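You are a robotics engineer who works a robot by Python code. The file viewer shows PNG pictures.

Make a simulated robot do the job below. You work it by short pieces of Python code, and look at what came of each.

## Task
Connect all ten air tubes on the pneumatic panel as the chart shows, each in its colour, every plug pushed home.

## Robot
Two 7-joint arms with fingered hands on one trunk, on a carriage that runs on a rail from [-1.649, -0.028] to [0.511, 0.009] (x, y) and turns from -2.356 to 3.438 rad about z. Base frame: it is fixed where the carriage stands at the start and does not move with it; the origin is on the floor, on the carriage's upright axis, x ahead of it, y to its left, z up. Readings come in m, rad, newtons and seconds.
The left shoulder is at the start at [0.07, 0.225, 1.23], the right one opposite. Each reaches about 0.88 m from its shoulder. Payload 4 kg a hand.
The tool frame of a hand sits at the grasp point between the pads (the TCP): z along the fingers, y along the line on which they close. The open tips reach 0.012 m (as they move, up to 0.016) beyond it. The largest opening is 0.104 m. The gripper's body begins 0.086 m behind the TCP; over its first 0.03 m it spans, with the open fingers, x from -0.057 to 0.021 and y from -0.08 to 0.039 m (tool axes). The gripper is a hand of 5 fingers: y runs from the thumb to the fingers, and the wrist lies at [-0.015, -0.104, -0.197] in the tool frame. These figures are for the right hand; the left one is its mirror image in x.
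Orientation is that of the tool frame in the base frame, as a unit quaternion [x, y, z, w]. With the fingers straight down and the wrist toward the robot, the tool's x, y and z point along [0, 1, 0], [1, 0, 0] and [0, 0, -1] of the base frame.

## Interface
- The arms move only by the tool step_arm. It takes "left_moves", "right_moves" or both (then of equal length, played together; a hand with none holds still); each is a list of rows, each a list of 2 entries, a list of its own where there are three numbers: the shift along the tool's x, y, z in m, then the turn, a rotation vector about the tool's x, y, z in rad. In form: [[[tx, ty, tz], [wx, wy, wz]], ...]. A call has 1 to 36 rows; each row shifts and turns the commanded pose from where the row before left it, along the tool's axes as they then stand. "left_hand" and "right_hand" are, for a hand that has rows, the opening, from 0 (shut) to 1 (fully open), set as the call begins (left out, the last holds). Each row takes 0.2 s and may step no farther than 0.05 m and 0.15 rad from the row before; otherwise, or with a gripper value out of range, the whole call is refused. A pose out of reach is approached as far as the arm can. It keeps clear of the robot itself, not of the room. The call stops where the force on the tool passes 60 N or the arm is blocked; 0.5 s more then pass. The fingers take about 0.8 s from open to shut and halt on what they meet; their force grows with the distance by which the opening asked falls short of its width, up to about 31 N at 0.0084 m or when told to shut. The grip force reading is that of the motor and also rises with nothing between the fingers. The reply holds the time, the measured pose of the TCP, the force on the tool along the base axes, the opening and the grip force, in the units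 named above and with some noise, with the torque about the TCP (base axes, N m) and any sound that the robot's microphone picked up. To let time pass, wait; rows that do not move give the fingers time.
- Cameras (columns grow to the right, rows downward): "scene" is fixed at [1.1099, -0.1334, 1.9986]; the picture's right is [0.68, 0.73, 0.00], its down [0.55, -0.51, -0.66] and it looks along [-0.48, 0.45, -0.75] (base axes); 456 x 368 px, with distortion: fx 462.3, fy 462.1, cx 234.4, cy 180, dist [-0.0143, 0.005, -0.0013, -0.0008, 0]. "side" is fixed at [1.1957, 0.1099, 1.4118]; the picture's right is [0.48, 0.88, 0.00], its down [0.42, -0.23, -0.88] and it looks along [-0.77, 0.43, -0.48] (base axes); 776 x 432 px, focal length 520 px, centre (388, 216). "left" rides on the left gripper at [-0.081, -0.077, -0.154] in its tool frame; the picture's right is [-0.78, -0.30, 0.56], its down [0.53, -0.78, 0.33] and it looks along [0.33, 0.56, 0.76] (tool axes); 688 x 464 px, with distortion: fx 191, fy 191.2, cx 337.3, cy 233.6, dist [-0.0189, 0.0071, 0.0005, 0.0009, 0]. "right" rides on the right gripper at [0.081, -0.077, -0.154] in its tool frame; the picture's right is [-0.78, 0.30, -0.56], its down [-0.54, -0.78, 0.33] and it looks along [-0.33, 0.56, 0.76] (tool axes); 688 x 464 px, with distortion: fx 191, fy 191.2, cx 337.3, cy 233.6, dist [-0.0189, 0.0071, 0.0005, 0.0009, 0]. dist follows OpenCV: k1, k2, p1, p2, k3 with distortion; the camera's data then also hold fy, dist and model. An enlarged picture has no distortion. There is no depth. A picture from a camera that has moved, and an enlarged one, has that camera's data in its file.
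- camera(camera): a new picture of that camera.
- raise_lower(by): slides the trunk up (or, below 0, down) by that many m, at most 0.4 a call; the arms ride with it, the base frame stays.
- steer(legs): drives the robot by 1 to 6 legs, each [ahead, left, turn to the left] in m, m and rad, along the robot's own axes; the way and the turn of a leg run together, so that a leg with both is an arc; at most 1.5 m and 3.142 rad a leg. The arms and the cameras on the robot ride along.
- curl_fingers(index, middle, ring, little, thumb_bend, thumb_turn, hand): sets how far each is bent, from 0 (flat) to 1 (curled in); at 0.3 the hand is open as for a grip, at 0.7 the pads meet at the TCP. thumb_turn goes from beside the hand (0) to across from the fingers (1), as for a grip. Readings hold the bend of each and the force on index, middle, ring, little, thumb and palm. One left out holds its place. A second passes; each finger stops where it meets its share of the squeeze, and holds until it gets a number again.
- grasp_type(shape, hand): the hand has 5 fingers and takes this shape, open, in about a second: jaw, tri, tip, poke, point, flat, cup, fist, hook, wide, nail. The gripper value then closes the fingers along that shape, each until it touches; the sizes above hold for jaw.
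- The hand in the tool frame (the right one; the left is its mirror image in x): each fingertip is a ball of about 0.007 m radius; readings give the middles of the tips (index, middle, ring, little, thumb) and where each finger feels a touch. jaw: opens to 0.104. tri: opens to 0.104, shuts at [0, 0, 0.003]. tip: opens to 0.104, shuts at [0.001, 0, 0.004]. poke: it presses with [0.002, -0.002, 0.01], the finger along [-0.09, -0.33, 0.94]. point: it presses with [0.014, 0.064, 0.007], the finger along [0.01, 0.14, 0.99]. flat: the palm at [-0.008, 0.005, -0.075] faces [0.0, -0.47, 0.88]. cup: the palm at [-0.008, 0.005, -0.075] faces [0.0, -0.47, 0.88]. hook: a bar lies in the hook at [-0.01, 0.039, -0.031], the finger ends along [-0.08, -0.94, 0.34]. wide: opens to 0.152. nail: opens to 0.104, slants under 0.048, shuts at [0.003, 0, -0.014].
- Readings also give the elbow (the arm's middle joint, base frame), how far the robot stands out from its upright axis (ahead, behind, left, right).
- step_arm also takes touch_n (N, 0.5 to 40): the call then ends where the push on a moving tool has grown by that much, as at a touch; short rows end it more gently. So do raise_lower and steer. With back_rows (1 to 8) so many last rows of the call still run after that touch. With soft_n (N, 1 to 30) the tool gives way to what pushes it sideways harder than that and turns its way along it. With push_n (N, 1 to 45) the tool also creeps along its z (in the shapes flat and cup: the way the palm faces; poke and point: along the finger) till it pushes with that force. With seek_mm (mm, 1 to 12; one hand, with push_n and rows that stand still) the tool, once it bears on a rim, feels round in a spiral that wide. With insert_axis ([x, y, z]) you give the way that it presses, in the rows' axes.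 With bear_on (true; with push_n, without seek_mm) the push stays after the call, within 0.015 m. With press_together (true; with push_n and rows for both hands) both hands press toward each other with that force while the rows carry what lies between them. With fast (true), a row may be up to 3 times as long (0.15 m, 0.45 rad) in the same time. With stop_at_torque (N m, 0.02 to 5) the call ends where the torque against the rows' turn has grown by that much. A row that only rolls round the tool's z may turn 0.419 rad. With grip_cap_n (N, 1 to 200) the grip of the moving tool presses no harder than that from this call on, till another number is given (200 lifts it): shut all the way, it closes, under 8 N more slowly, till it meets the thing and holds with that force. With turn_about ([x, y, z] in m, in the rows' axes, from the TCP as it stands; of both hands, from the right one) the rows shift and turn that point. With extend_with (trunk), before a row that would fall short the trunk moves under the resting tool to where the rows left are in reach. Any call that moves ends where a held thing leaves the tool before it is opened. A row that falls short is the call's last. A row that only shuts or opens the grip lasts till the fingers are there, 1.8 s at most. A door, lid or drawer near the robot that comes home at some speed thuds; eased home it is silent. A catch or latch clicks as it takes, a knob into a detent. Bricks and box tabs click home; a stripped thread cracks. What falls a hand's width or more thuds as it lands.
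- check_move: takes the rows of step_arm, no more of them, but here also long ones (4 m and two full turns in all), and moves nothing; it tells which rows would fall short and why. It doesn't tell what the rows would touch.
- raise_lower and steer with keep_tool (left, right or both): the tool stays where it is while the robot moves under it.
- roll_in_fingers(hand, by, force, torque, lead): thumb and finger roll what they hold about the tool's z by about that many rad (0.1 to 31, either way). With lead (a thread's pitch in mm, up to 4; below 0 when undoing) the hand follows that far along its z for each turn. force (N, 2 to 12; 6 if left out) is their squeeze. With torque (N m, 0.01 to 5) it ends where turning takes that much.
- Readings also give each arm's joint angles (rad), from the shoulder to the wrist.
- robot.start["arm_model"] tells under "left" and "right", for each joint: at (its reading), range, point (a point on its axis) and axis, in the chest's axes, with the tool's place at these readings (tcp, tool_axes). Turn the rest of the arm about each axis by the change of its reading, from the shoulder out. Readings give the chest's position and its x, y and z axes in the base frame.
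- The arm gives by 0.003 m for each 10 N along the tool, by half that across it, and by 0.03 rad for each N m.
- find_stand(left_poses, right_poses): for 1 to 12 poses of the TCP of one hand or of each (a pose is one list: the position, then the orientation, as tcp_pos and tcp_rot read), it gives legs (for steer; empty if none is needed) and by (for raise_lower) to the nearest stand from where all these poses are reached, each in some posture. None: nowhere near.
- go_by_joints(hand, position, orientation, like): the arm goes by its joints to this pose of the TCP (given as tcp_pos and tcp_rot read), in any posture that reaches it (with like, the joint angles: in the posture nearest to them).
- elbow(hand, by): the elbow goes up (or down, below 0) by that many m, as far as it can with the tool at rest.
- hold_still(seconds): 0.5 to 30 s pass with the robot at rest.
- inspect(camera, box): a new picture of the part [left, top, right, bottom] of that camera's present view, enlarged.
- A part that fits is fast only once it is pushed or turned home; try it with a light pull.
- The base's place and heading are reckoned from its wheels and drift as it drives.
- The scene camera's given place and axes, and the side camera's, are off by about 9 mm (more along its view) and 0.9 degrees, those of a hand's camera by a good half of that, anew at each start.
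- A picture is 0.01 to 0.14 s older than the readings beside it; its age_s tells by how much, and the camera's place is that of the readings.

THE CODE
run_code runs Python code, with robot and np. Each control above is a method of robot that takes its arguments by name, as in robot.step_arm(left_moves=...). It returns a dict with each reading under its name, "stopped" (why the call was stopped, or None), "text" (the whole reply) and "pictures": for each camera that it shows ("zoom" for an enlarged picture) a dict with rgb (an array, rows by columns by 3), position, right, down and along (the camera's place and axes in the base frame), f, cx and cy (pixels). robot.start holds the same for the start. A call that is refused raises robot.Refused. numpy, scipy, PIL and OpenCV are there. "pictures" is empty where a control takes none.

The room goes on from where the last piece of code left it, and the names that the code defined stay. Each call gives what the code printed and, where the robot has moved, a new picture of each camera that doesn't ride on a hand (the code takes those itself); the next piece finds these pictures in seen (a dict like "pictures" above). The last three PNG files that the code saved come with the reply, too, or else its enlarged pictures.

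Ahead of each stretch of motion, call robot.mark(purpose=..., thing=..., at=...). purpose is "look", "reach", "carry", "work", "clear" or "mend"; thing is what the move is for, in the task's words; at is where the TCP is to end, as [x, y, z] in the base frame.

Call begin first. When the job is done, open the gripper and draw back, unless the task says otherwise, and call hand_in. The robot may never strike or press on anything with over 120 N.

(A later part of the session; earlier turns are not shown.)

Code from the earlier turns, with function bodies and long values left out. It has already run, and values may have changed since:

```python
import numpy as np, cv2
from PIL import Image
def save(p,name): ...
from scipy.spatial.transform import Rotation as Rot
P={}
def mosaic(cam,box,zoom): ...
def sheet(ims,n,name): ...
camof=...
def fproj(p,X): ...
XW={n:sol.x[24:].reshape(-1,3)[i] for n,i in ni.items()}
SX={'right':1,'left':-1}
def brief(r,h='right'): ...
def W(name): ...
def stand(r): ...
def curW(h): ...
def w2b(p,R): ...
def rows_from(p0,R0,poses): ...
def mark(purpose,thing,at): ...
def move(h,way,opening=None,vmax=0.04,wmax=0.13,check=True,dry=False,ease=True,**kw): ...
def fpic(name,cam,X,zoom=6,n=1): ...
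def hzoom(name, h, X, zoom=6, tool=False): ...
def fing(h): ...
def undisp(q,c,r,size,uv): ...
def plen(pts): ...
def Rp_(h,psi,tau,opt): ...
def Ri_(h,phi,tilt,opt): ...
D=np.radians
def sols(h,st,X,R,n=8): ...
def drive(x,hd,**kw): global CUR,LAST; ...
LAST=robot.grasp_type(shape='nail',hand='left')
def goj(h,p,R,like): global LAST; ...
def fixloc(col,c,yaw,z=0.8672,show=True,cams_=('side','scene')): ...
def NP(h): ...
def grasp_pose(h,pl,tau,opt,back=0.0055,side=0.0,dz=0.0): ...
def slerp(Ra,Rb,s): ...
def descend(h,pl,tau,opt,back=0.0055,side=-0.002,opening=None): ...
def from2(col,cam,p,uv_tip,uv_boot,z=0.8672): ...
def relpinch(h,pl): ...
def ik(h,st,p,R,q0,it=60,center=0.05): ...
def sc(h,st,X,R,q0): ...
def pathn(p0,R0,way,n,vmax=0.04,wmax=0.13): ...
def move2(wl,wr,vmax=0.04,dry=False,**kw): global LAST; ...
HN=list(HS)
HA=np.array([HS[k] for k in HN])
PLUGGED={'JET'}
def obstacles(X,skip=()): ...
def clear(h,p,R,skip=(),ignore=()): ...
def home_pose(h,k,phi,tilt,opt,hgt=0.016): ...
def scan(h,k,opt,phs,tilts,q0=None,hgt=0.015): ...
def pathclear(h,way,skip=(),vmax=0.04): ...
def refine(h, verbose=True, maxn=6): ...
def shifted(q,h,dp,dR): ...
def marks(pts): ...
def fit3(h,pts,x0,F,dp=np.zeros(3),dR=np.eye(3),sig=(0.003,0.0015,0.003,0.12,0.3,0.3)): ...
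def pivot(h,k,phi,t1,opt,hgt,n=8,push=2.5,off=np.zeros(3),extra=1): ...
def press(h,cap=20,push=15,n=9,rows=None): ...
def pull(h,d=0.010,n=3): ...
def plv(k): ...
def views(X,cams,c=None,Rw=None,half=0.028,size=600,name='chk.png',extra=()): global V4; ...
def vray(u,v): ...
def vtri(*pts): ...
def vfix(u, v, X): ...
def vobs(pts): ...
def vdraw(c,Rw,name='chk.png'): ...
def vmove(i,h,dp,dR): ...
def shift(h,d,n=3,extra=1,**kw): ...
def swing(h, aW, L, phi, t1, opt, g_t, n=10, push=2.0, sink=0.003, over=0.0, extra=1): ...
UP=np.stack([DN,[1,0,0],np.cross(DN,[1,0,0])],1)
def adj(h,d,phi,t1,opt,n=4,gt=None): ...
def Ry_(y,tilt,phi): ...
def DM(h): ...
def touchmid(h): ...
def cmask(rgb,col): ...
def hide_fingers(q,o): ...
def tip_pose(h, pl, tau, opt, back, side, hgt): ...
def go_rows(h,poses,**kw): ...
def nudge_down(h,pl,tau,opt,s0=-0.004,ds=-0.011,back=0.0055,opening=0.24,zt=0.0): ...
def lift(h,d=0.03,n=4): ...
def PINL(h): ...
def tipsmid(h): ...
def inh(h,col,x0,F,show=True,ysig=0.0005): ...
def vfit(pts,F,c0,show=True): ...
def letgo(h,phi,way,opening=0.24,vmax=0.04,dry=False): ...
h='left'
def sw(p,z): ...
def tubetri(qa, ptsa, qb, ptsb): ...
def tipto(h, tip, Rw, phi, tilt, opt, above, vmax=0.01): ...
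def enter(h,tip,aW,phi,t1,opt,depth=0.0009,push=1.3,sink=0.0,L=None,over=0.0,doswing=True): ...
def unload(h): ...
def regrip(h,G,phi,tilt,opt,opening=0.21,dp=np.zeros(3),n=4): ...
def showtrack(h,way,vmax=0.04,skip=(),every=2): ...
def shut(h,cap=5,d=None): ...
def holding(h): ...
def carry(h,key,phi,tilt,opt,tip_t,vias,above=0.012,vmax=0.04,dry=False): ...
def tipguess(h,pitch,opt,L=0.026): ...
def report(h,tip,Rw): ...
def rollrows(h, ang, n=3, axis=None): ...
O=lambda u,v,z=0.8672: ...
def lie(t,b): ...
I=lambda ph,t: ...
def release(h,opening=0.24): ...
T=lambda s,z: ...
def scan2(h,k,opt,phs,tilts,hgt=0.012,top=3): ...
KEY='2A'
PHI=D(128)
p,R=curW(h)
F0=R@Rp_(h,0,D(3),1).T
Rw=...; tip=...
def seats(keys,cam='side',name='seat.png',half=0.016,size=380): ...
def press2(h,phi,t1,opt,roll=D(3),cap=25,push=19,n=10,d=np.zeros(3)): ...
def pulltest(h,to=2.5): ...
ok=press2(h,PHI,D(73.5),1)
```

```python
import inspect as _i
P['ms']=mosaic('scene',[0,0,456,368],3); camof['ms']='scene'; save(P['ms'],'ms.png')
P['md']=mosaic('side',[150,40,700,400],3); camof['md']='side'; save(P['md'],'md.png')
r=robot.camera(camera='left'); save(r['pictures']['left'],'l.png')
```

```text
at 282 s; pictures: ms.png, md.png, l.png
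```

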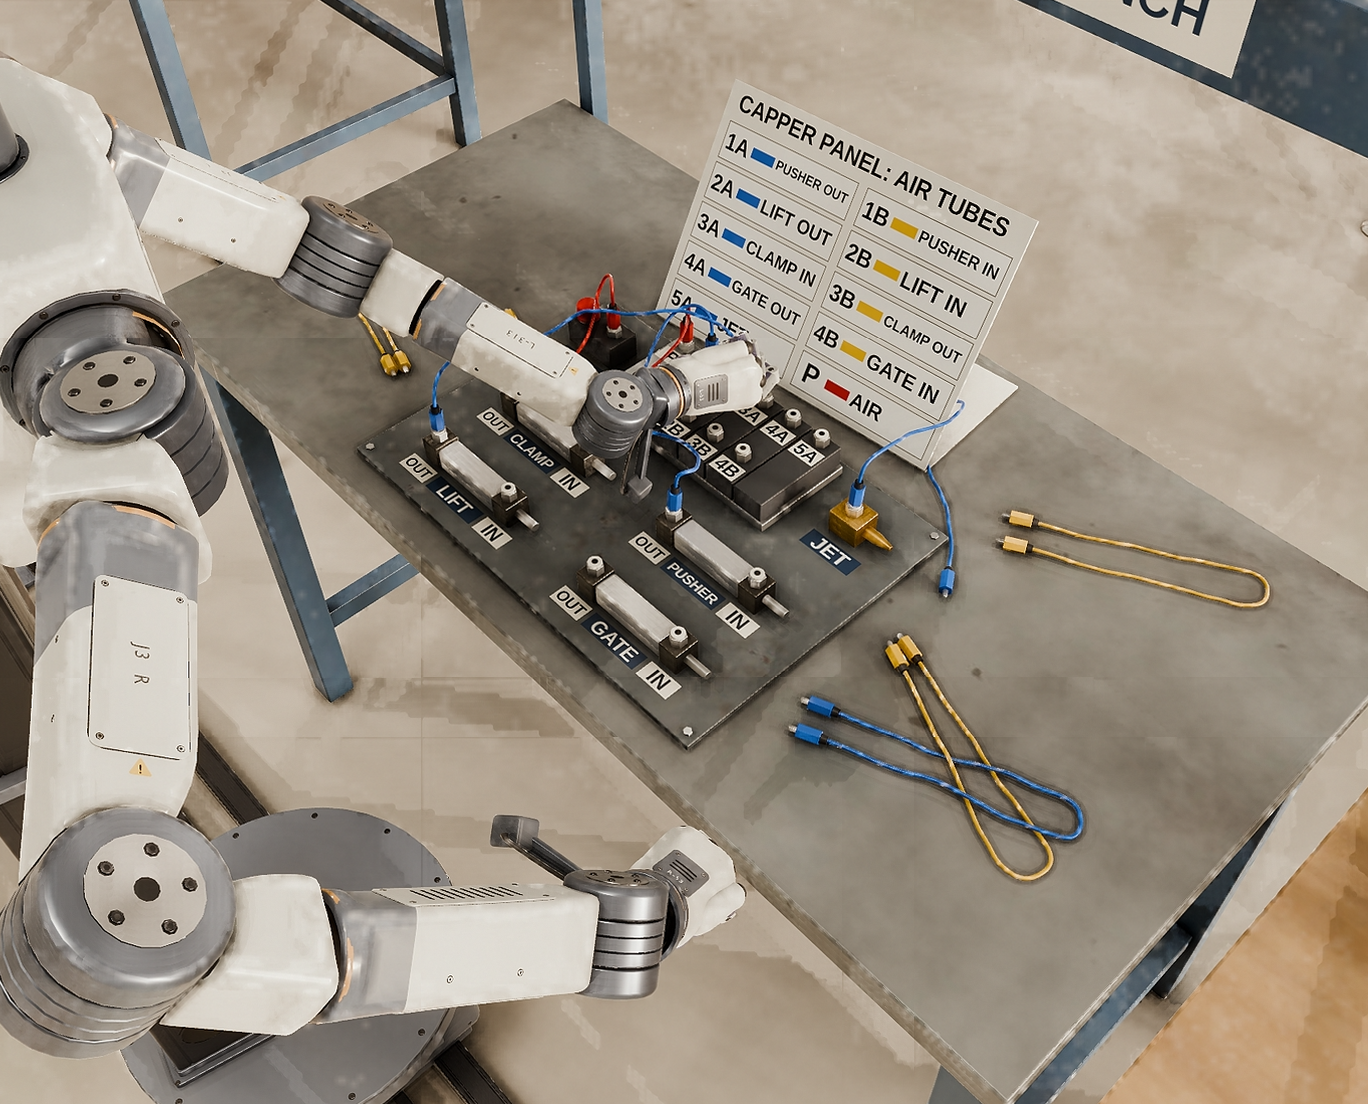

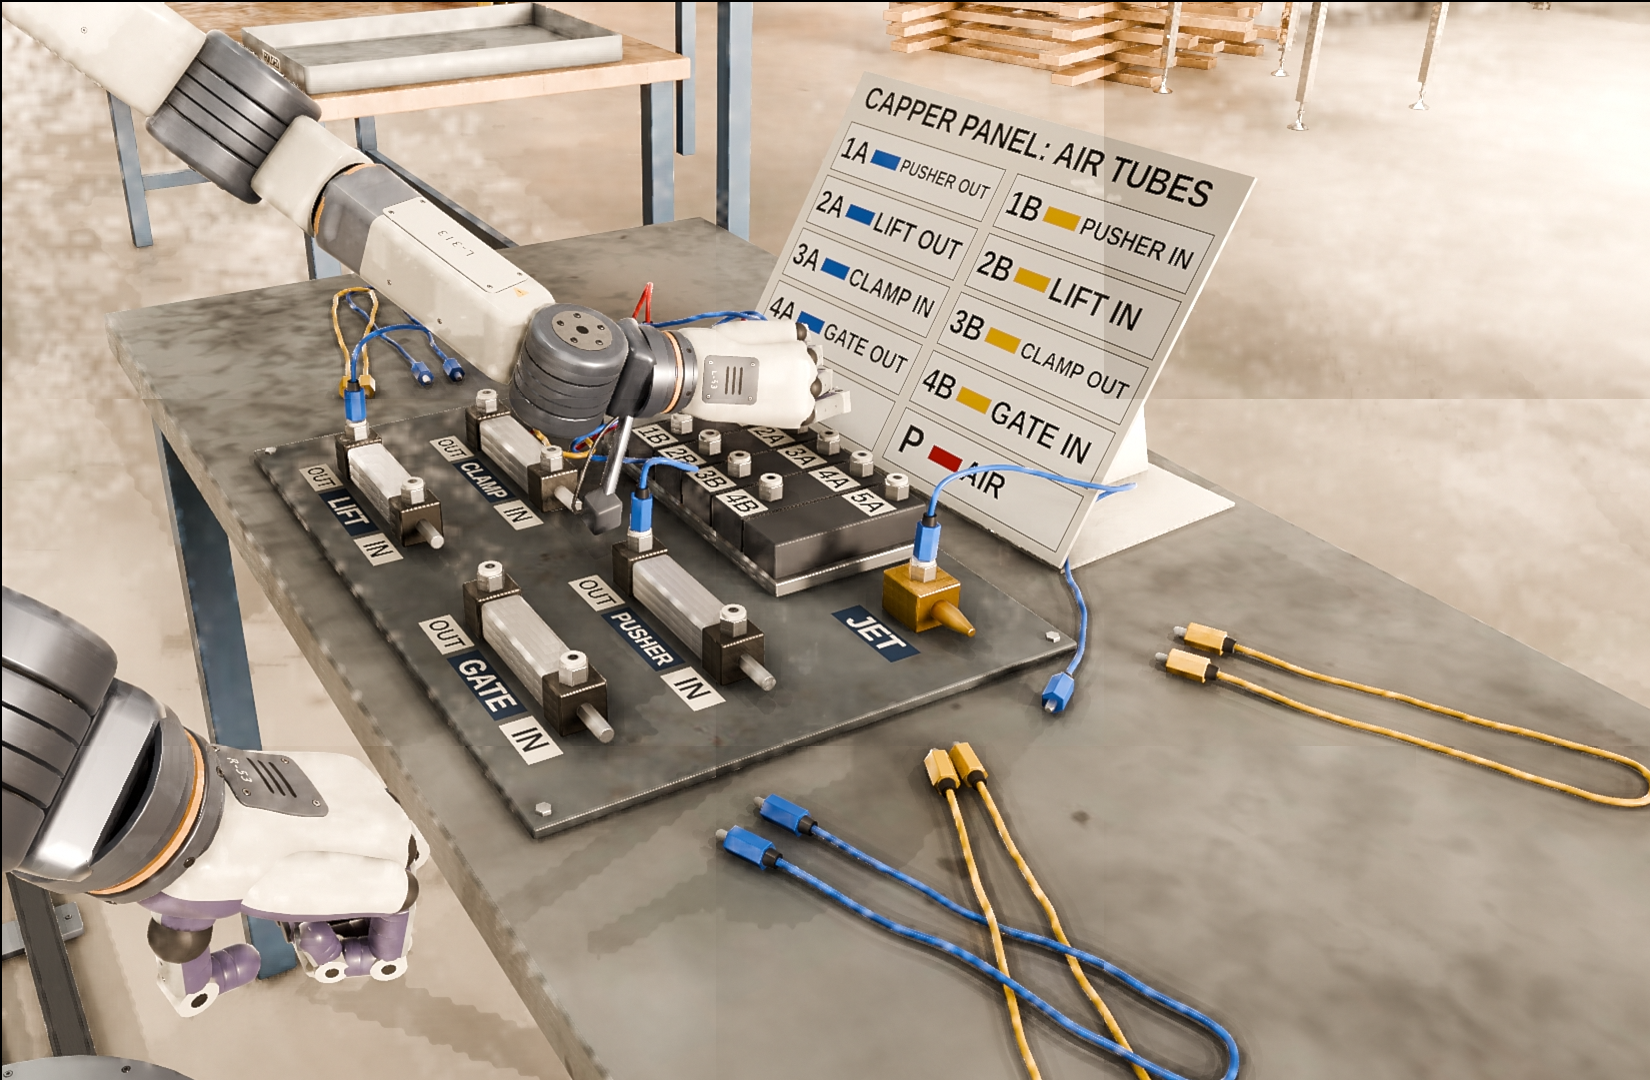

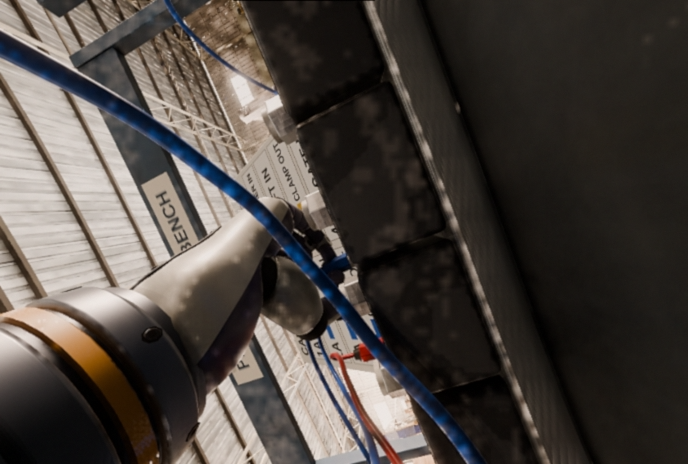

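```python
P['z1']=mosaic('side',[240,120,340,190],6); camof['z1']='side'
Image.fromarray(cv2.resize(P['z1']['rgb'],None,fx=2,fy=2,interpolation=cv2.INTER_CUBIC)).save('z1.png')
def withp(extra,f):
    old=set(PLUGGED); PLUGGED.update(extra)
    try: f()
    finally: PLUGGED.clear(); PLUGGED.update(old)
print('CLAMP_OUT now'); scan2('left','CLAMP_OUT',1,[60,90,105,120,135,150],[62,74,85],top=2)
print('CLAMP_IN now'); scan2('left','CLAMP_IN',1,[90,105,120,135,150],[62,74,85],top=2)
print('CLAMP_IN w LIFT_IN'); withp(['LIFT_IN'],lambda:scan2('left','CLAMP_IN',1,[60,75,120,135,150,165],[62,74],top=2))
print('3A w 2B'); withp(['2B','CLAMP_IN','LIFT_IN'],lambda:scan2('left','3A',1,[112,117,122,130,140,150],[62,72],top=3))
print('2B '); withp(['3A','CLAMP_IN','LIFT_IN'],lambda:scan2('left','2B',1,[90,105,115,125,135,150],[62,72],top=3))
print('3B '); withp(['2B','3A','CLAMP_IN','LIFT_IN'],lambda:scan2('left','3B',1,[105,115,125,135,150,165],[62,72],top=3))
print(HN[-8:],HA[-8:])
```

```text
CLAMP_OUT now
CLAMP_OUT 60 62 [(21.3, 'i_tip', 'CLAMP'), (27.1, 'i_mcp', 'pLIFT_OUT')]
CLAMP_OUT 60 74 [(8.0, 'cam', 'table'), (20.0, 'i_dip', 'CLAMP')]
CLAMP_OUT 60 85 [(-23.5, 'cam', 'table'), (18.5, 'i_dip', 'CLAMP')]
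CLAMP_OUT 90 62 [(21.2, 'i_dip', 'CLAMP'), (21.6, 't_base', 'pLIFT_OUT')]
CLAMP_OUT 90 74 [(-0.0, 'cam', 'panel'), (8.0, 'cam', 'table')]
CLAMP_OUT 90 85 [(-25.3, 'cam', 'panel'), (-23.5, 'cam', 'table')]
CLAMP_OUT 105 62 [(8.5, 't_base', 'pLIFT_OUT'), (21.2, 'i_dip', 'CLAMP')]
CLAMP_OUT 105 74 [(-4.2, 't_base', 'pLIFT_OUT'), (1.4, 'cam', 'panel')]
CLAMP_OUT 105 85 [(-23.5, 'cam', 'table'), (-22.8, 'cam', 'panel')]
CLAMP_OUT 120 62 [(10.5, 'flange', 'pLIFT_OUT'), (21.2, 'i_dip', 'CLAMP')]
CLAMP_OUT 120 74 [(-8.2, 'flange', 'pLIFT_OUT'), (2.6, 'cam', 'panel')]
CLAMP_OUT 120 85 [(-23.5, 'cam', 'table'), (-19.0, 'cam', 'panel')]
CLAMP_OUT 135 62 [(16.7, 'flange', 'pLIFT_OUT'), (21.2, 'i_dip', 'CLAMP')]
CLAMP_OUT 135 74 [(-0.0, 'cam', 'panel'), (6.0, 'flange', 'pLIFT_OUT')]
CLAMP_OUT 135 85 [(-27.4, 'cam', 'panel'), (-23.5, 'cam', 'table')]
CLAMP_OUT 150 62 [(20.9, 'cam', 'LIFT'), (21.2, 'i_dip', 'CLAMP')]
CLAMP_OUT 150 74 [(-0.0, 'cam', 'panel'), (8.0, 'cam', 'table')]
CLAMP_OUT 150 85 [(-31.5, 'cam', 'panel'), (-23.5, 'cam', 'table')]
CLAMP_IN now
CLAMP_IN 90 62 [(21.3, 'i_tip', 'CLAMP'), (32.1, 'cam', 'LIFT')]
CLAMP_IN 90 74 [(-0.1, 'cam', 'panel'), (7.9, 'cam', 'table')]
CLAMP_IN 90 85 [(-31.5, 'cam', 'panel'), (-23.5, 'cam', 'table')]
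CLAMP_IN 105 62 [(21.3, 'i_tip', 'CLAMP'), (36.1, 't_base', 'pLIFT_IN')]
CLAMP_IN 105 74 [(0.7, 'cam', 'panel'), (7.9, 'cam', 'table')]
CLAMP_IN 105 85 [(-25.1, 'cam', 'panel'), (-23.5, 'cam', 'table')]
CLAMP_IN 120 62 [(21.3, 'i_tip', 'CLAMP'), (35.3, 't_meta', 'pLIFT_IN')]
CLAMP_IN 120 74 [(1.6, 'cam', 'panel'), (7.9, 'cam', 'table')]
CLAMP_IN 120 85 [(-23.5, 'cam', 'table'), (-21.3, 'cam', 'panel')]
CLAMP_IN 135 62 [(21.3, 'i_tip', 'CLAMP'), (35.7, 'cam', 'panel')]
CLAMP_IN 135 74 [(-0.1, 'cam', 'panel'), (7.9, 'cam', 'table')]
CLAMP_IN 135 85 [(-29.7, 'cam', 'panel'), (-23.5, 'cam', 'table')]
CLAMP_IN 150 62 [(21.3, 'i_tip', 'CLAMP'), (29.3, 'cam', 'GATE')]
CLAMP_IN 150 74 [(-0.1, 'cam', 'panel'), (7.9, 'cam', 'table')]
CLAMP_IN 150 85 [(-31.5, 'cam', 'panel'), (-23.5, 'cam', 'table')]
CLAMP_IN w LIFT_IN
CLAMP_IN 60 62 [(3.0, 'cam', 'pLIFT_OUT'), (11.9, 'cam', 'LIFT')]
CLAMP_IN 60 74 [(-3.8, 'cam', 'LIFT'), (-0.1, 'cam', 'panel')]
CLAMP_IN 75 62 [(3.6, 'cam', 'pLIFT_OUT'), (11.8, 'cam', 'LIFT')]
CLAMP_IN 75 74 [(-5.8, 'cam', 'LIFT'), (-4.6, 'wrist', 'pLIFT_OUT')]
CLAMP_IN 120 62 [(10.4, 't_base', 'pLIFT_IN'), (21.3, 'i_tip', 'CLAMP')]
CLAMP_IN 120 74 [(-8.2, 'flange', 'pLIFT_IN'), (1.6, 'cam', 'panel')]
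CLAMP_IN 135 62 [(16.6, 'flange', 'pLIFT_IN'), (21.3, 'i_tip', 'CLAMP')]
CLAMP_IN 135 74 [(-0.1, 'cam', 'panel'), (5.9, 'flange', 'pLIFT_IN')]
CLAMP_IN 150 62 [(21.3, 'i_tip', 'CLAMP'), (29.3, 'cam', 'GATE')]
CLAMP_IN 150 74 [(-0.1, 'cam', 'panel'), (7.9, 'cam', 'table')]
CLAMP_IN 165 62 [(-8.5, 'cam', 'pGATE_OUT'), (5.8, 'cam', 'GATE')]
CLAMP_IN 165 74 [(-20.6, 'cam', 'GATE'), (-14.9, 'cam', 'pGATE_OUT')]
3A w 2B
3A 112 62 [(2.7, 't_ip', 'p2A'), (8.3, 'i_dip', 'p4A'), (13.7, 't_meta', 'p2B')]
3A 112 72 [(3.7, 't_ip', 'p2A'), (7.2, 'i_dip', 'p4A'), (10.6, 't_meta', 'p2B')]
3A 117 62 [(6.1, 't_ip', 'p2A'), (8.7, 'i_dip', 'p4A'), (18.0, 'cam', 'pPUSHER_OUT')]
3A 117 72 [(7.1, 't_ip', 'p2A'), (7.5, 'i_dip', 'p4A'), (11.7, 't_meta', 'p3B')]
3A 122 62 [(1.4, 'cam', 'pPUSHER_OUT'), (9.3, 'i_dip', 'p4A'), (9.5, 't_ip', 'p2A')]
3A 122 72 [(-0.8, 'cam', 'PUSHER'), (2.8, 'cam', 'pPUSHER_OUT'), (8.1, 'i_dip', 'p4A')]
3A 130 62 [(-23.8, 'cam', 'pPUSHER_OUT'), (10.8, 'i_dip', 'p4A'), (14.7, 'cam', 'PUSHER')]
3A 130 72 [(-21.0, 'cam', 'pPUSHER_OUT'), (-15.2, 'cam', 'PUSHER'), (8.3, 'i_mid', 'p4A')]
3A 140 62 [(0.6, 'cam', 'pPUSHER_OUT'), (12.7, 'i_mid', 'p4A'), (14.7, 'cam', 'PUSHER')]
3A 140 72 [(-15.2, 'cam', 'PUSHER'), (-0.3, 'cam', 'pPUSHER_OUT'), (9.0, 'i_pip', 'p4A')]
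3A 150 62 [(15.5, 'i_mid', 'p4A'), (17.6, 'cam', 'PUSHER'), (19.1, 'i_dip', 'manifold')]
3A 150 72 [(-4.0, 'cam', 'PUSHER'), (11.1, 'i_pip', 'p4A'), (13.9, 'wrist', 'pPUSHER_OUT')]
2B 
2B 90 62 [(5.7, 't_ip', 'p1B'), (9.8, 'i_dip', 'p3B'), (19.1, 'i_dip', 'manifold')]
2B 90 72 [(0.4, 'flange', 'pCLAMP_IN'), (4.2, 't_ip', 'p1B'), (8.9, 'i_dip', 'p3B')]
2B 105 62 [(5.4, 'cam', 'pLIFT_IN'), (8.3, 'i_dip', 'p3B'), (8.4, 't_ip', 'p1B')]
2B 105 72 [(1.2, 'cam', 'LIFT'), (5.9, 'flange', 'pCLAMP_IN'), (6.4, 'wrist', 'pLIFT_IN')]
2B 115 62 [(8.5, 'i_dip', 'p3B'), (12.4, 't_ip', 'p1B'), (19.1, 'i_dip', 'manifold')]
2B 115 72 [(7.4, 'i_dip', 'p3B'), (8.1, 'wrist', 'pLIFT_IN'), (9.5, 'cam', 'LIFT')]
2B 125 62 [(9.8, 'i_dip', 'p3B'), (17.4, 't_ip', 'p1B'), (19.1, 'i_dip', 'manifold')]
2B 125 72 [(8.3, 'i_mid', 'p3B'), (14.8, 'cam', 'panel'), (17.4, 't_ip', 'p1B')]
2B 135 62 [(11.9, 'i_mid', 'p3B'), (19.1, 'i_dip', 'manifold'), (22.8, 't_ip', 'p1B')]
2B 135 72 [(8.7, 'i_mid', 'p3B'), (12.4, 'cam', 'GATE'), (14.8, 'cam', 'panel')]
2B 150 62 [(15.5, 'i_mid', 'p3B'), (19.1, 'i_dip', 'manifold'), (21.0, 'cam', 'pPUSHER_OUT')]
2B 150 72 [(3.9, 'flange', 'pPUSHER_OUT'), (11.1, 'i_pip', 'p3B'), (13.0, 'cam', 'PUSHER')]
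3B 
3B 105 62 [(-2.2, 't_ip', 'p2B'), (8.2, 'i_dip', 'p4B'), (19.1, 'i_dip', 'manifold')]
3B 105 72 [(-1.2, 't_ip', 'p2B'), (7.2, 'i_dip', 'p4B'), (14.3, 'wrist', 'pLIFT_IN')]
3B 115 62 [(4.7, 't_ip', 'p2B'), (8.5, 'i_dip', 'p4B'), (19.1, 'i_dip', 'manifold')]
3B 115 72 [(5.8, 't_ip', 'p2B'), (7.3, 'i_dip', 'p4B'), (14.8, 'cam', 'panel')]
3B 125 62 [(9.7, 'i_dip', 'p4B'), (11.5, 't_ip', 'p2B'), (13.6, 'cam', 'pGATE_OUT')]
3B 125 72 [(-0.6, 'cam', 'GATE'), (8.3, 'i_mid', 'p4B'), (10.3, 'cam', 'pGATE_OUT')]
3B 135 62 [(11.9, 'i_mid', 'p4B'), (16.1, 'cam', 'pGATE_OUT'), (18.1, 't_ip', 'p2B')]
3B 135 72 [(2.0, 'flange', 'pPUSHER_OUT'), (4.5, 'cam', 'GATE'), (8.6, 'i_mid', 'p4B')]
3B 150 62 [(15.5, 'i_mid', 'p4B'), (19.1, 'i_dip', 'manifold'), (19.5, 'flange', 'pPUSHER_OUT')]
3B 150 72 [(2.4, 'flange', 'pPUSHER_OUT'), (11.0, 'i_pip', 'p4B'), (12.2, 'cam', 'PUSHER')]
3B 165 62 [(13.1, 'cam', 'pPUSHER_IN'), (14.7, 'cam', 'PUSHER'), (19.1, 'i_dip', 'manifold')]
3B 165 72 [(-15.2, 'cam', 'PUSHER'), (9.0, 'cam', 'pPUSHER_IN'), (14.8, 'cam', 'panel')]
['l_pip', 'l_prox', 'l_mcp', 'hypo', 'flange', 'wrist', 'cam', 'stalk'] [[-0.047  0.02  -0.048  0.01 ]
 [-0.048  0.02  -0.066  0.008]
 [-0.049  0.02  -0.084  0.01 ]
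 [-0.042 -0.01  -0.105  0.016]
 [-0.015 -0.06  -0.14   0.042]
 [-0.015 -0.104 -0.197  0.058]
 [ 0.085 -0.083 -0.163  0.021]
 [ 0.05  -0.08  -0.16   0.008]]
at 282 s; pictures: z1.png
```

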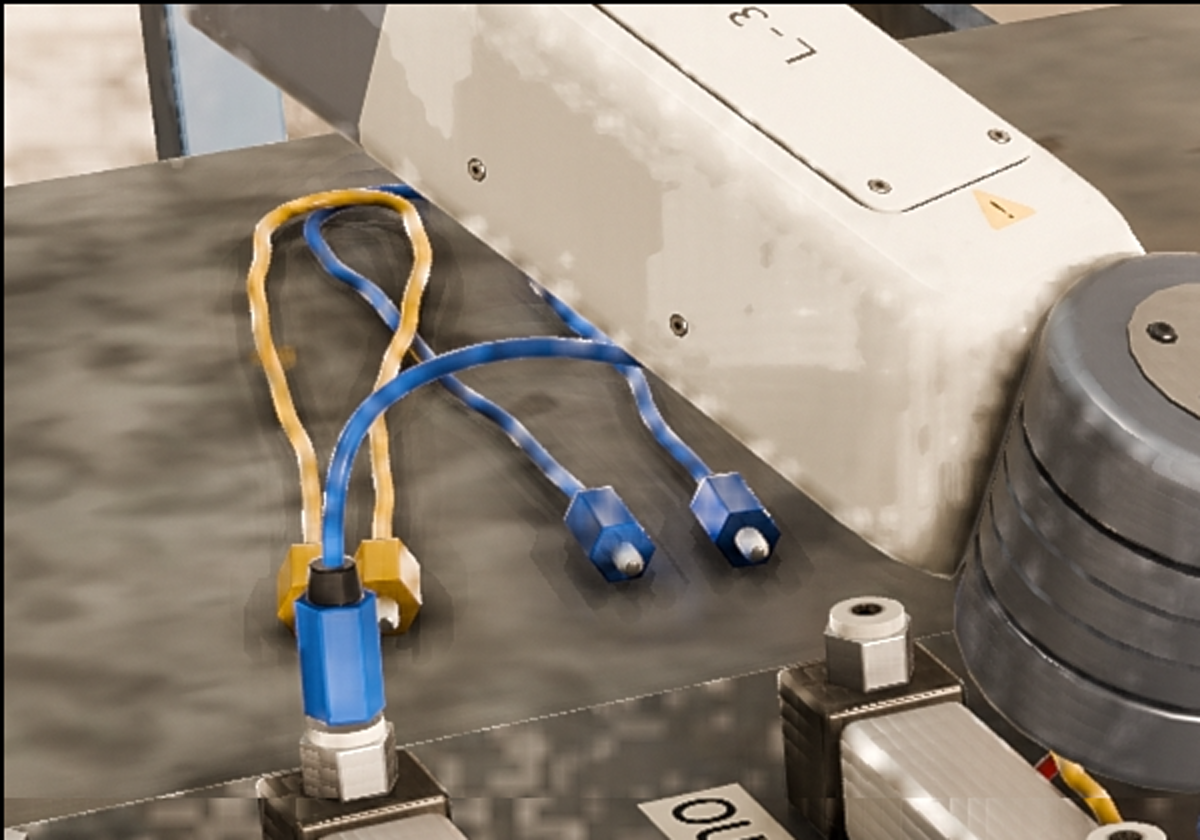

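```python
h='left'
def top_pose(h,k,psi,tau,hgt=0.017):
    R=Rp_(h,psi,tau,1); return XW[k]+[0,0,hgt]-R@NP(h),R
print(NP(h),PINL(h),DM(h))
for psi in (-30,-15,0,15,30):
  for tau in (-25,-10,5):
    p,R=top_pose(h,'1A',D(psi),D(tau)); X=(HA[:,:3]*[SX[h],1,1])@R.T+p; ob=obstacles(X,('1A',))
    r=sorted([(round(float((d-HA[:,3]).min())*1000,1),HN[(d-HA[:,3]).argmin()],kk) for kk,d in ob.items()])[:3]
    q,e,m,pts=ik(h,stand(LAST),*w2b(p,R),LAST[h+'_joint angles'],it=60)
    print(psi,tau,r,round(e,3),round(m,2))
p1,R1=top_pose(h,'1A',D(0),D(-10),0.10)
NEXT='plug in 1A'
letgo(h,PHI,[((0.25,0.685,1.035),0.5),(p1,R1)],dry=True)
for n,a in zip(HN,HA): print(n,a)
```

```text
[-0.0015 -0.0005 -0.0147] [-0.003  -0.002  -0.0115] [-0.0028 -0.0012 -0.0145]
-30 -25 [(12.7, 'i_pip', 'p2A'), (19.8, 'r_dip', 'pP'), (22.3, 'i_tip', 'manifold')] 0.0 0.54
-30 -10 [(12.6, 'r_dip', 'pP'), (16.5, 'i_dip', 'p2A'), (22.9, 'i_tip', 'manifold')] 0.0 0.62
-30 5 [(7.6, 'r_dip', 'pP'), (17.6, 'i_dip', 'p2A'), (23.3, 't_tip', 'manifold')] 0.0 0.66
-15 -25 [(18.2, 'r_dip', 'pP'), (21.0, 'i_prox', 'p2A'), (22.3, 'i_tip', 'manifold')] 0.0 0.44
-15 -10 [(9.1, 'r_dip', 'pP'), (22.5, 'i_dip', 'p2A'), (22.9, 'i_tip', 'manifold')] 0.0 0.55
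-15 5 [(1.3, 'r_dip', 'pP'), (23.3, 't_tip', 'manifold'), (23.5, 'i_dip', 'p2A')] 0.0 0.63
0 -25 [(17.9, 'r_dip', 'pP'), (22.3, 'i_tip', 'manifold'), (25.0, 't_ip', 'p1B')] 0.0 0.3
0 -10 [(8.1, 'r_dip', 'pP'), (22.9, 'i_tip', 'manifold'), (25.3, 't_ip', 'p1B')] 0.0 0.46
0 5 [(-1.1, 'r_dip', 'pP'), (23.3, 't_tip', 'manifold'), (25.3, 't_ip', 'p1B')] 0.0 0.58
15 -25 [(17.0, 'r_mid', 'pP'), (22.3, 'i_tip', 'manifold'), (23.0, 't_meta', 'p2A')] 0.006 0.1
15 -10 [(7.0, 'r_mid', 'pP'), (22.9, 'i_tip', 'manifold'), (26.0, 't_tip', 'p2A')] 0.0 0.36
15 5 [(-2.3, 'r_mid', 'pP'), (23.3, 't_tip', 'manifold'), (26.1, 't_tip', 'p2A')] 0.0 0.51
30 -25 [(11.8, 'r_pip', 'pP'), (18.0, 't_meta', 'p2A'), (22.3, 'i_tip', 'manifold')] 0.034 0.0
30 -10 [(2.0, 'r_pip', 'pP'), (20.8, 't_ip', 'p2A'), (22.9, 'i_tip', 'manifold')] 0.0 0.21
30 5 [(-7.2, 'r_pip', 'pP'), (21.8, 't_tip', 'p2A'), (23.3, 't_tip', 'manifold')] 0.0 0.41
path clear (0.0096, 'cam', 'pPUSHER_OUT', 1)
14 rows; check: every row is in reach
left fingertips at the last pose, as now bent (base frame): [[0.206, 0.716, 1.023], [0.202, 0.703, 1.069], [0.187, 0.702, 1.078], [0.176, 0.7, 1.086], [0.206, 0.694, 1.025]]
i_tip [ 0.004  0.008 -0.014  0.007]
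i_dip [ 0.004   0.022  -0.019   0.0095]
i_mid [ 0.0045  0.029  -0.03    0.008 ]
i_pip [ 0.005  0.036 -0.04   0.01 ]
i_prox [ 0.006  0.031 -0.06   0.009]
i_mcp [ 0.008  0.025 -0.078  0.012]
t_tip [ 0.002 -0.017 -0.015  0.008]
t_dist [ 0.0015 -0.029  -0.018   0.0085]
t_ip [ 0.001 -0.041 -0.022  0.013]
t_mcp [ 0.    -0.04  -0.05   0.011]
t_meta [ 0.005 -0.035 -0.075  0.018]
t_base [ 0.003 -0.03  -0.1    0.021]
m_dip [-0.009  0.001 -0.032  0.01 ]
m_mid [-0.01   0.016 -0.032  0.008]
m_pip [-0.012  0.032 -0.033  0.01 ]
r_dip [-0.027 -0.002 -0.039  0.01 ]
r_mid [-0.029  0.012 -0.038  0.008]
r_pip [-0.031  0.027 -0.038  0.01 ]
l_dip [-0.04   0.    -0.047  0.009]
l_pip [-0.047  0.02  -0.048  0.01 ]
l_prox [-0.048  0.02  -0.066  0.008]
l_mcp [-0.049  0.02  -0.084  0.01 ]
hypo [-0.042 -0.01  -0.105  0.016]
flange [-0.015 -0.06  -0.14   0.042]
wrist [-0.015 -0.104 -0.197  0.058]
cam [ 0.085 -0.083 -0.163  0.021]
stalk [ 0.05  -0.08  -0.16   0.008]
at 282 s; pictures: scene, side
```

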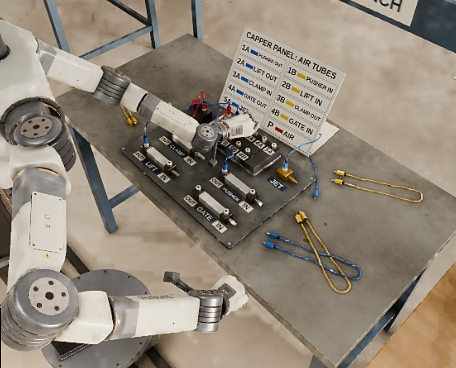

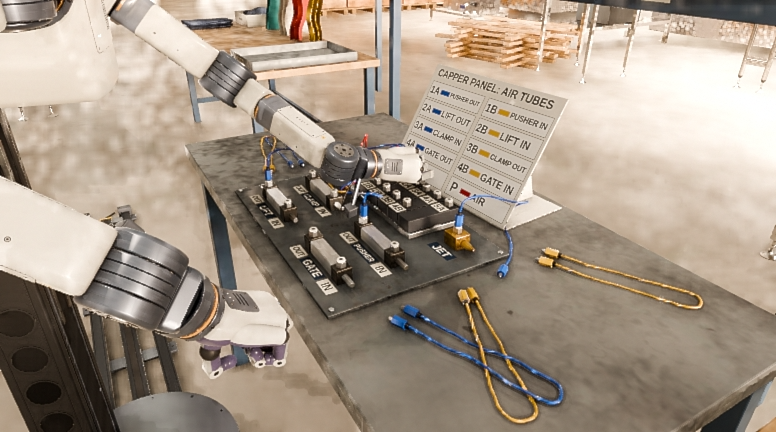

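```python
p1,R1=top_pose(h,'1A',D(-20),D(10),0.105)
letgo(h,PHI,[((0.25,0.685,1.035),0.45),(p1,R1)])
seats(['1A','2A','P','PUSHER_OUT','LIFT_OUT'])
P['md']=mosaic('side',[230,100,480,260],6); camof['md']='side'; save(P['md'],'md.png')
P['h1']=hzoom('h1',h,XW['1A']+[0,0,0.02],zoom=2.5) and P['h1']; save(P['h1'],'l.png')
```

```text
path clear (0.0133, 'cam', 'pPUSHER_OUT', 1)
15 rows; check: every row is in reach
left fingertips at the last pose, as now bent (base frame): [[0.21, 0.715, 1.028], [0.187, 0.709, 1.07], [0.171, 0.714, 1.074], [0.158, 0.717, 1.078], [0.202, 0.694, 1.03]]
t 282.9 stopped None | pos [0.238, 0.7165, 0.9368] F [0.2, 0.4, -0.2] T [-0.02, 0.02, 0.01] open 0.0277 grip 0.0
   q [0.838, -0.042, -1.449, 0.764, -0.651, -1.035, 0.585] elbow [0.0187, 0.357, 1.1403] chest [0.1492, 0.0022, 1.3658] base [0.1468, 0.0027, 1.384]
    ["left joints allow a turn about the tool's z of: [1.222, -0.349]", 'stops so far: 1, the hardest at 72 N']
t 286.4 stopped None | pos [0.2045, 0.7043, 1.0114] F [0.8, -0.2, 0.4] T [0.03, -0.01, 0.0] open 0.0253 grip 0.1
   q [0.801, 0.182, -0.586, 1.216, 0.483, -1.166, 0.384] elbow [-0.0638, 0.3696, 1.1391] chest [0.1495, 0.0028, 1.3598] base [0.1468, 0.0027, 1.384]
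    ["left joints allow a turn about the tool's z of: [1.222, -1.571]", 'stops so far: 1, the hardest at 72 N']
at 286 s; pictures: scene, side, seat.png, md.png, l.png
```

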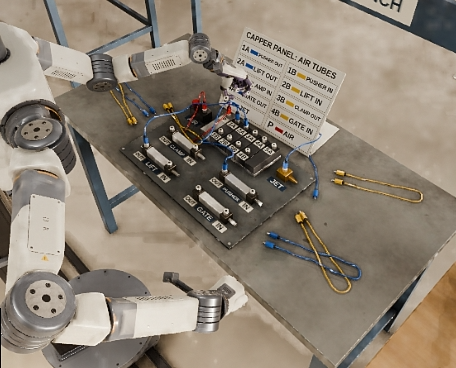

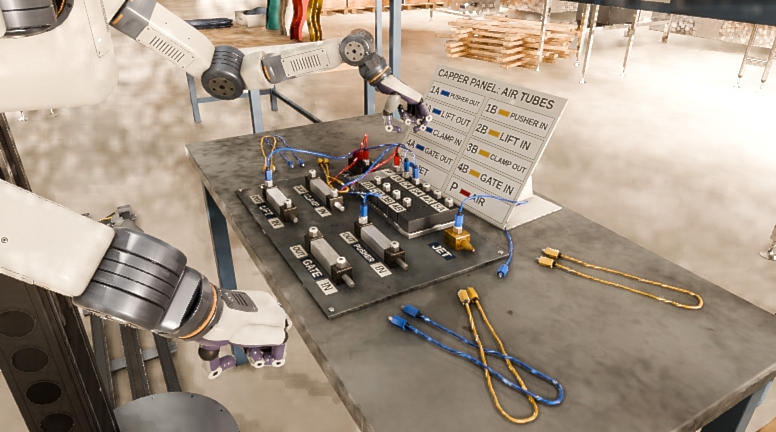

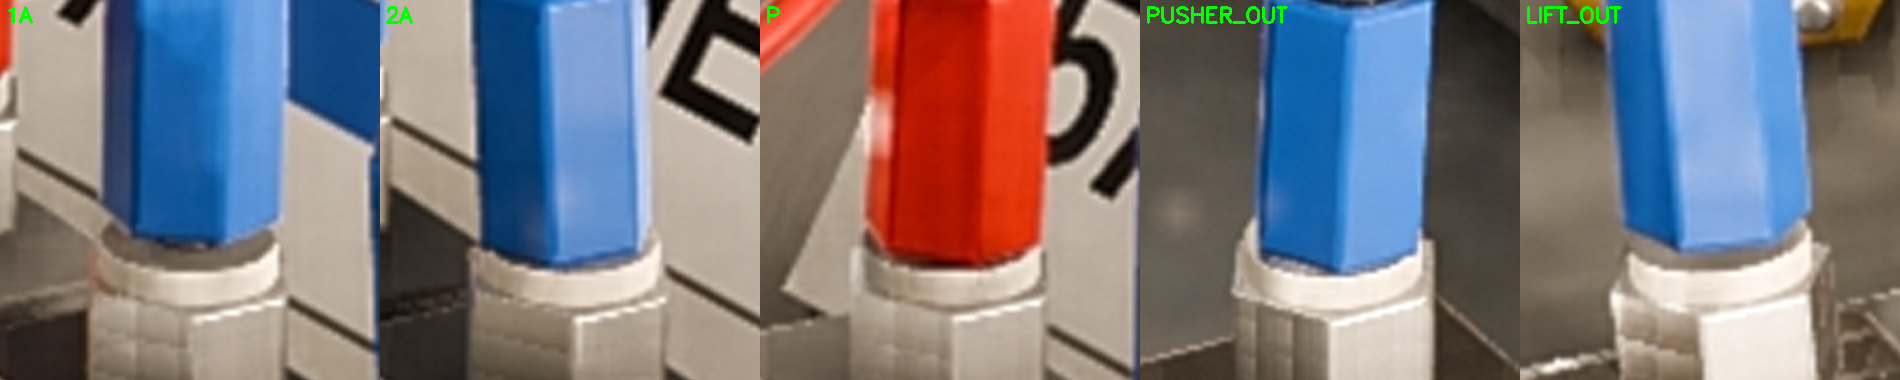

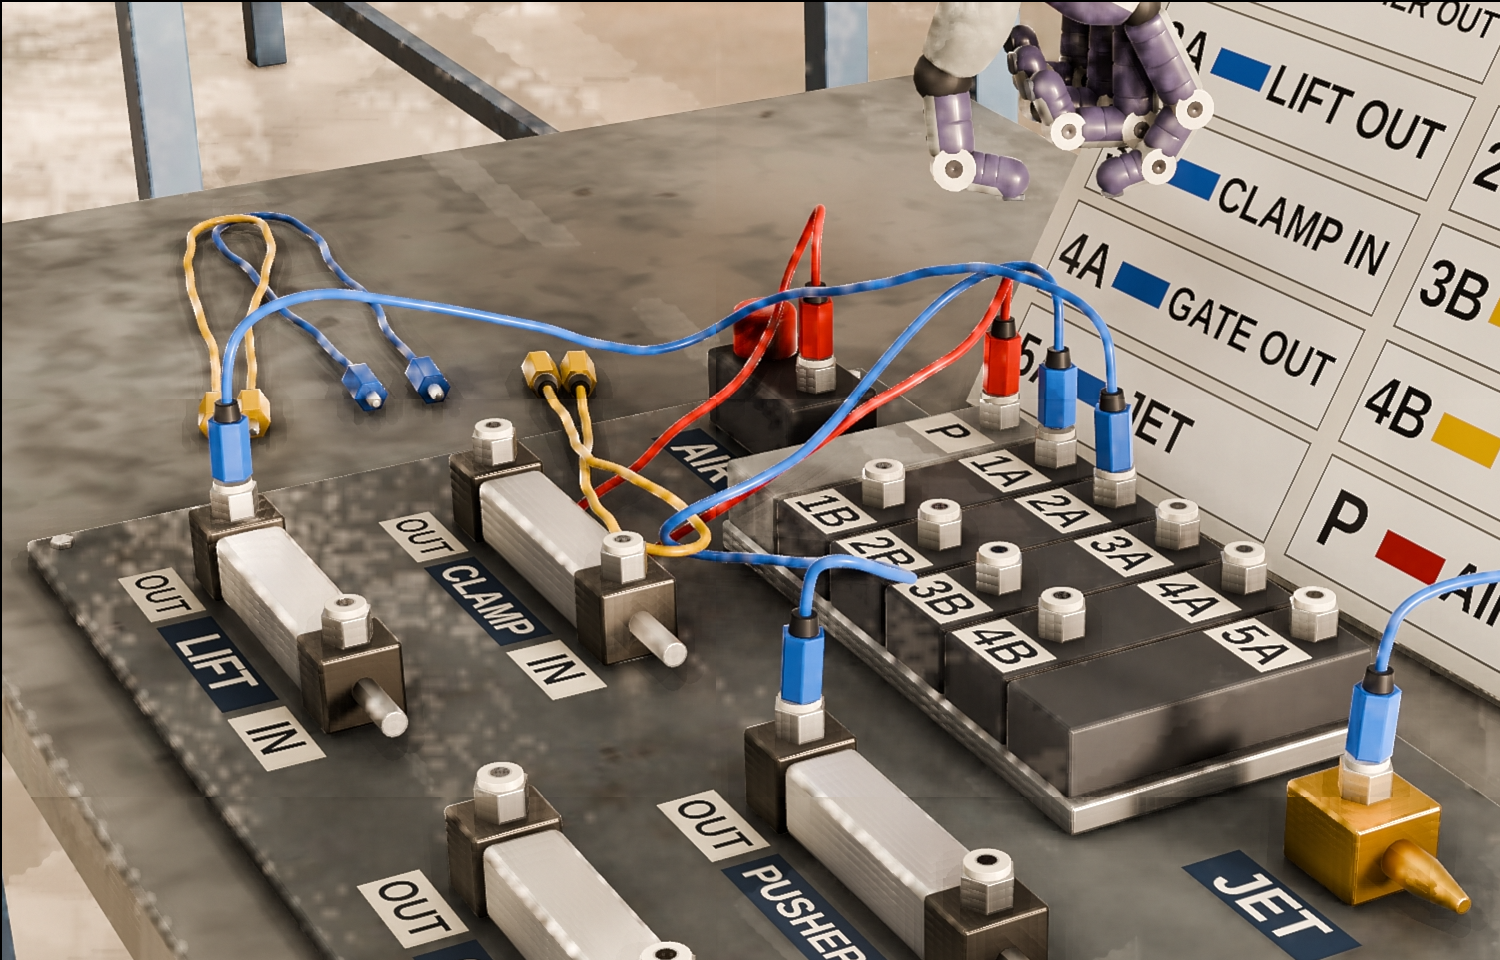

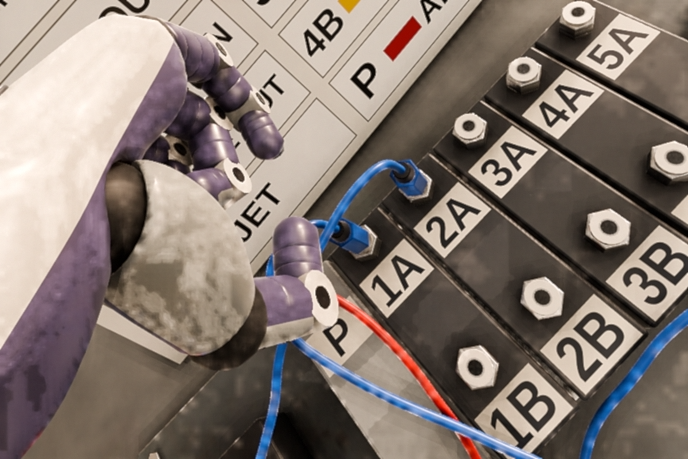

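```python
P['ms']=mosaic('scene',[100,60,270,180],6); camof['ms']='scene'
Image.fromarray(cv2.resize(P['ms']['rgb'],None,fx=1.5,fy=1.5,interpolation=cv2.INTER_CUBIC)).save('ms.png')
```

```text
at 286 s; pictures: ms.png
```

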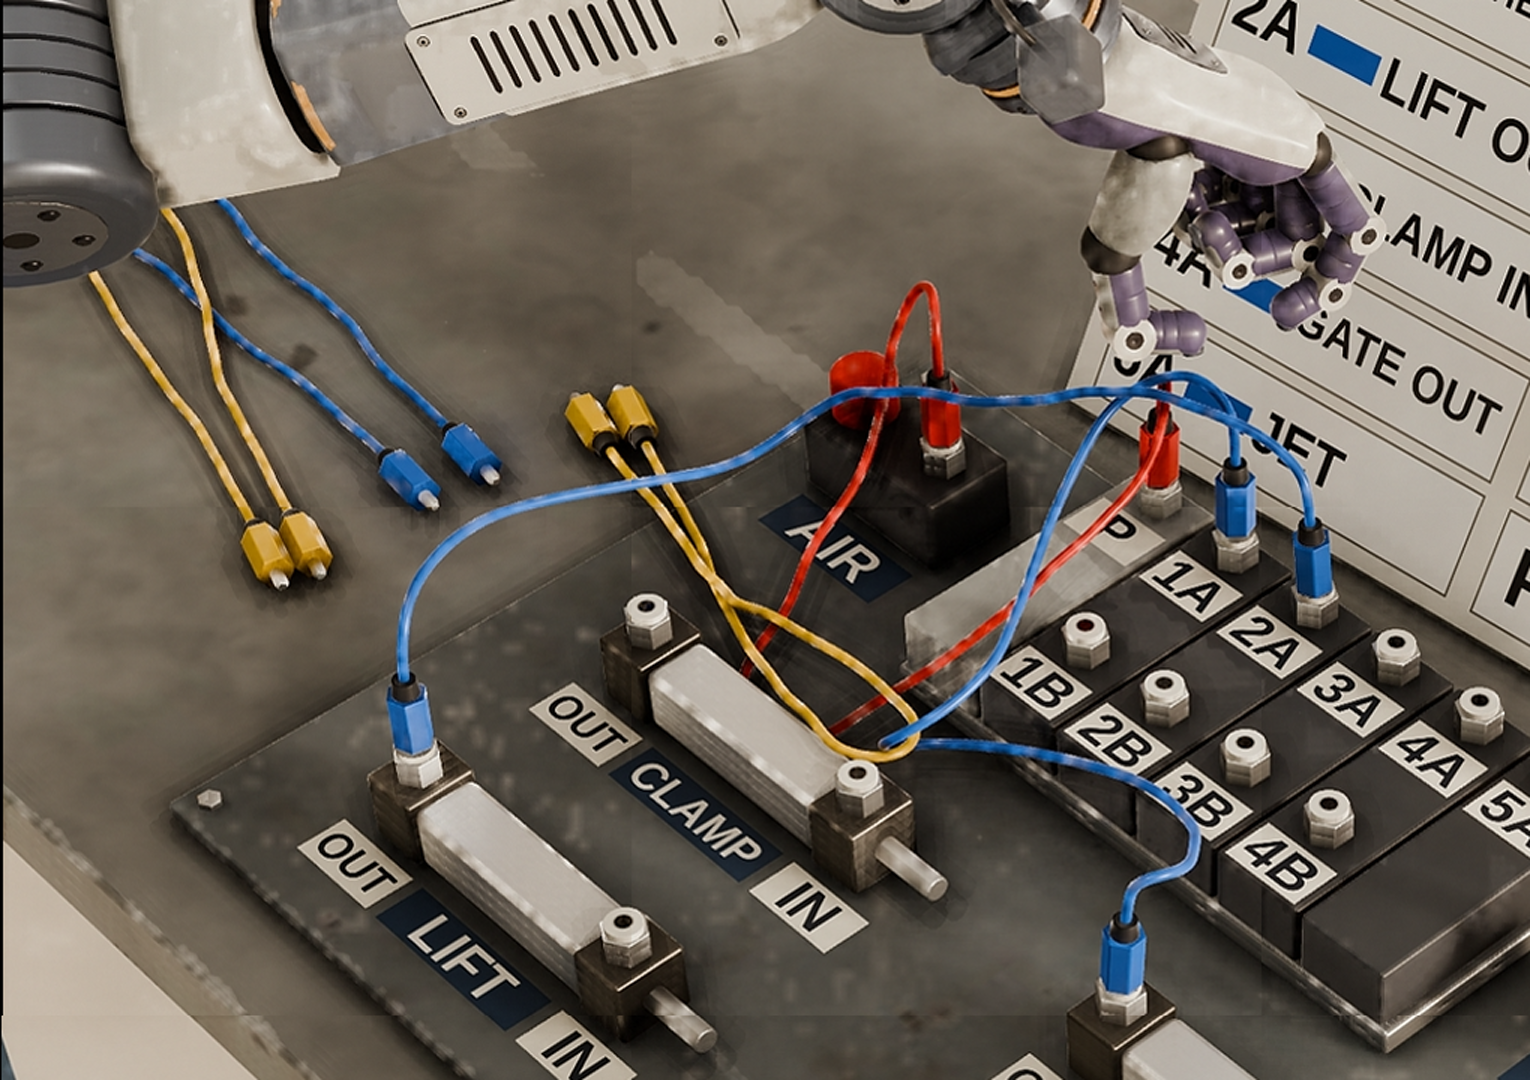

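```python
qs_,qd_=W('ms'),W('md')
s15=lambda L:[((u+0.5)/1.5-0.5,(v+0.5)/1.5-0.5) for u,v in L]
t2A_s=s15([(1311,520),(1302,475),(1270,440),(1225,415),(1170,395),(1110,392),(1030,400),(950,397),(880,391),(830,405),(780,438),(720,468),(640,482),(560,495),(490,517),(440,552),(410,600),(403,670)])
t2A_d=[(1111,390),(1108,345),(1092,312),(1060,286),(1020,273),(980,268),(930,270),(870,286),(800,294),(760,303),(720,326),(680,343),(640,350),(590,342),(550,328),(480,315),(400,300),(340,293),(290,299),(250,322),(230,355),(226,400)]
T2=tubetri(qs_,t2A_s,qd_,t2A_d); print(T2.round(4))
t1_s=s15([(1234,458),(1231,415),(1215,388),(1185,376),(1150,383),(1115,405),(1085,445),(1055,510),(1028,580),(1005,645),(975,685),(930,720),(885,743)])
t1_d=[(1059,346),(1057,300),(1048,274),(1025,265),(995,270),(960,286),(920,322),(880,366),(840,415),(800,455),(750,480),(700,503),(672,520),(664,535)]
T1=tubetri(qs_,t1_s,qd_,t1_d); print(T1.round(4))
```

```text
[[0.2479 0.7023 0.9597 0.    ]
 [0.235  0.709  0.9695 0.0005]
 [0.1814 0.7435 0.9342 0.    ]
 [0.2048 0.6978 0.9867 0.0001]
 [0.179  0.6935 0.9832 0.0003]
 [0.1589 0.6809 0.9796 0.0004]
 [0.1303 0.664  0.9673 0.0002]
 [0.0957 0.6518 0.9544 0.0005]
 [0.0587 0.6465 0.9385 0.0003]
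 [0.0364 0.6371 0.9227 0.0001]
 [0.0321 0.6145 0.9161 0.0001]
 [0.0402 0.5786 0.9259 0.0002]
 [0.043  0.5401 0.9433 0.0006]
 [0.0426 0.5036 0.9572 0.    ]
 [0.0474 0.4698 0.9695 0.0003]
 [0.0576 0.4404 0.976  0.0001]
 [0.0664 0.42   0.9707 0.    ]
 [0.0731 0.4079 0.9479 0.0002]]
[[0.2486 0.6621 1.0135 0.0001]
 [0.2041 0.7016 0.9841 0.    ]
 [0.177  0.7181 0.9716 0.    ]
 [0.1727 0.7066 0.9813 0.0001]
 [0.1627 0.6976 0.9769 0.0002]
 [0.1568 0.6849 0.9697 0.0003]
 [0.1568 0.6686 0.9588 0.0002]
 [0.1672 0.644  0.9472 0.0001]
 [0.1803 0.6185 0.9355 0.0002]
 [0.1988 0.5914 0.9318 0.0002]
 [0.207  0.5695 0.9308 0.    ]
 [0.2049 0.5487 0.9245 0.0003]
 [0.1874 0.5403 0.9059 0.    ]]
at 286 s; pictures: none, as the robot has not moved
```

```python
KEY='1A'
mark('reach','plug in 1A',XW[KEY]+[0,0,0.037])
LAST=robot.grasp_type(shape='tip',hand=h); brief(LAST,h); print(LAST[h+'_fingertips'])
TP=lambda h:np.array([0.003*SX[h],0,0.003])
def toptip(h,k,psi,tau,hgt):
    R=Rp_(h,psi,tau,1); return XW[k]+[0,0,hgt]-R@TP(h),R
move(h,[toptip(h,KEY,D(-6),D(3),0.092),toptip(h,KEY,D(-3),D(3),0.082)],opening=0.32,vmax=0.006); fing(h); print(LAST[h+'_fingertips'])
dp,dR=refine(h)
views(XW[KEY]+[0,0,0.05],['left','side','scene'],half=0.06)
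```

```text
t 287.3 stopped None | pos [0.2044, 0.7044, 1.0113] F [0.2, -0.1, -0.3] T [-0.03, 0.0, -0.02] open 0.0972 grip 0.0
   q [0.801, 0.182, -0.586, 1.216, 0.482, -1.166, 0.384] elbow [-0.0638, 0.3696, 1.1391] chest [0.1494, 0.0029, 1.3598] base [0.1468, 0.0027, 1.384]
    ['stops so far: 1, the hardest at 72 N']
[[-0.0004, 0.0563, 0.004], [0.0087, -0.0038, -0.0472], [0.0248, -0.0078, -0.0548], [0.0368, -0.0082, -0.0614], [-0.0008, -0.0582, 0.0033]]
t 289.1 stopped None | pos [0.2004, 0.7066, 1.0091] F [-1.0, 0.0, -0.4] T [0.03, 0.04, 0.01] open 0.0298 grip 0.1
   q [0.81, 0.11, -0.642, 1.218, 0.157, -1.306, 0.719] elbow [-0.0392, 0.371, 1.1365] chest [0.1495, 0.0029, 1.3598] base [0.1468, 0.0027, 1.384]
    ["left joints allow a turn about the tool's z of: [1.571, -1.222]", 'stops so far: 1, the hardest at 72 N']
   tips [-0.0012, 0.0183, 0.0028] [0.0, -0.0208, 0.0026] ff [0.0, 0.1, 0.0, 0.1, 0.0, 0.0] tipsW [[0.2018, 0.7246, 1.0065], [0.1985, 0.6856, 1.0064]]
[[-0.0012, 0.0183, 0.0028], [0.0087, -0.0038, -0.0472], [0.0247, -0.0075, -0.0549], [0.0358, -0.0085, -0.0628], [0.0, -0.0208, 0.0026]]
refine ['2B', '3B', '1B', '4B', '3A', '4A'] [-0.5 -0.6 -0.1  0.   0.2 -0.6] +- [0.2 0.2 0.3] rms 0.2
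at 289 s; pictures: scene, side, chk.png
```

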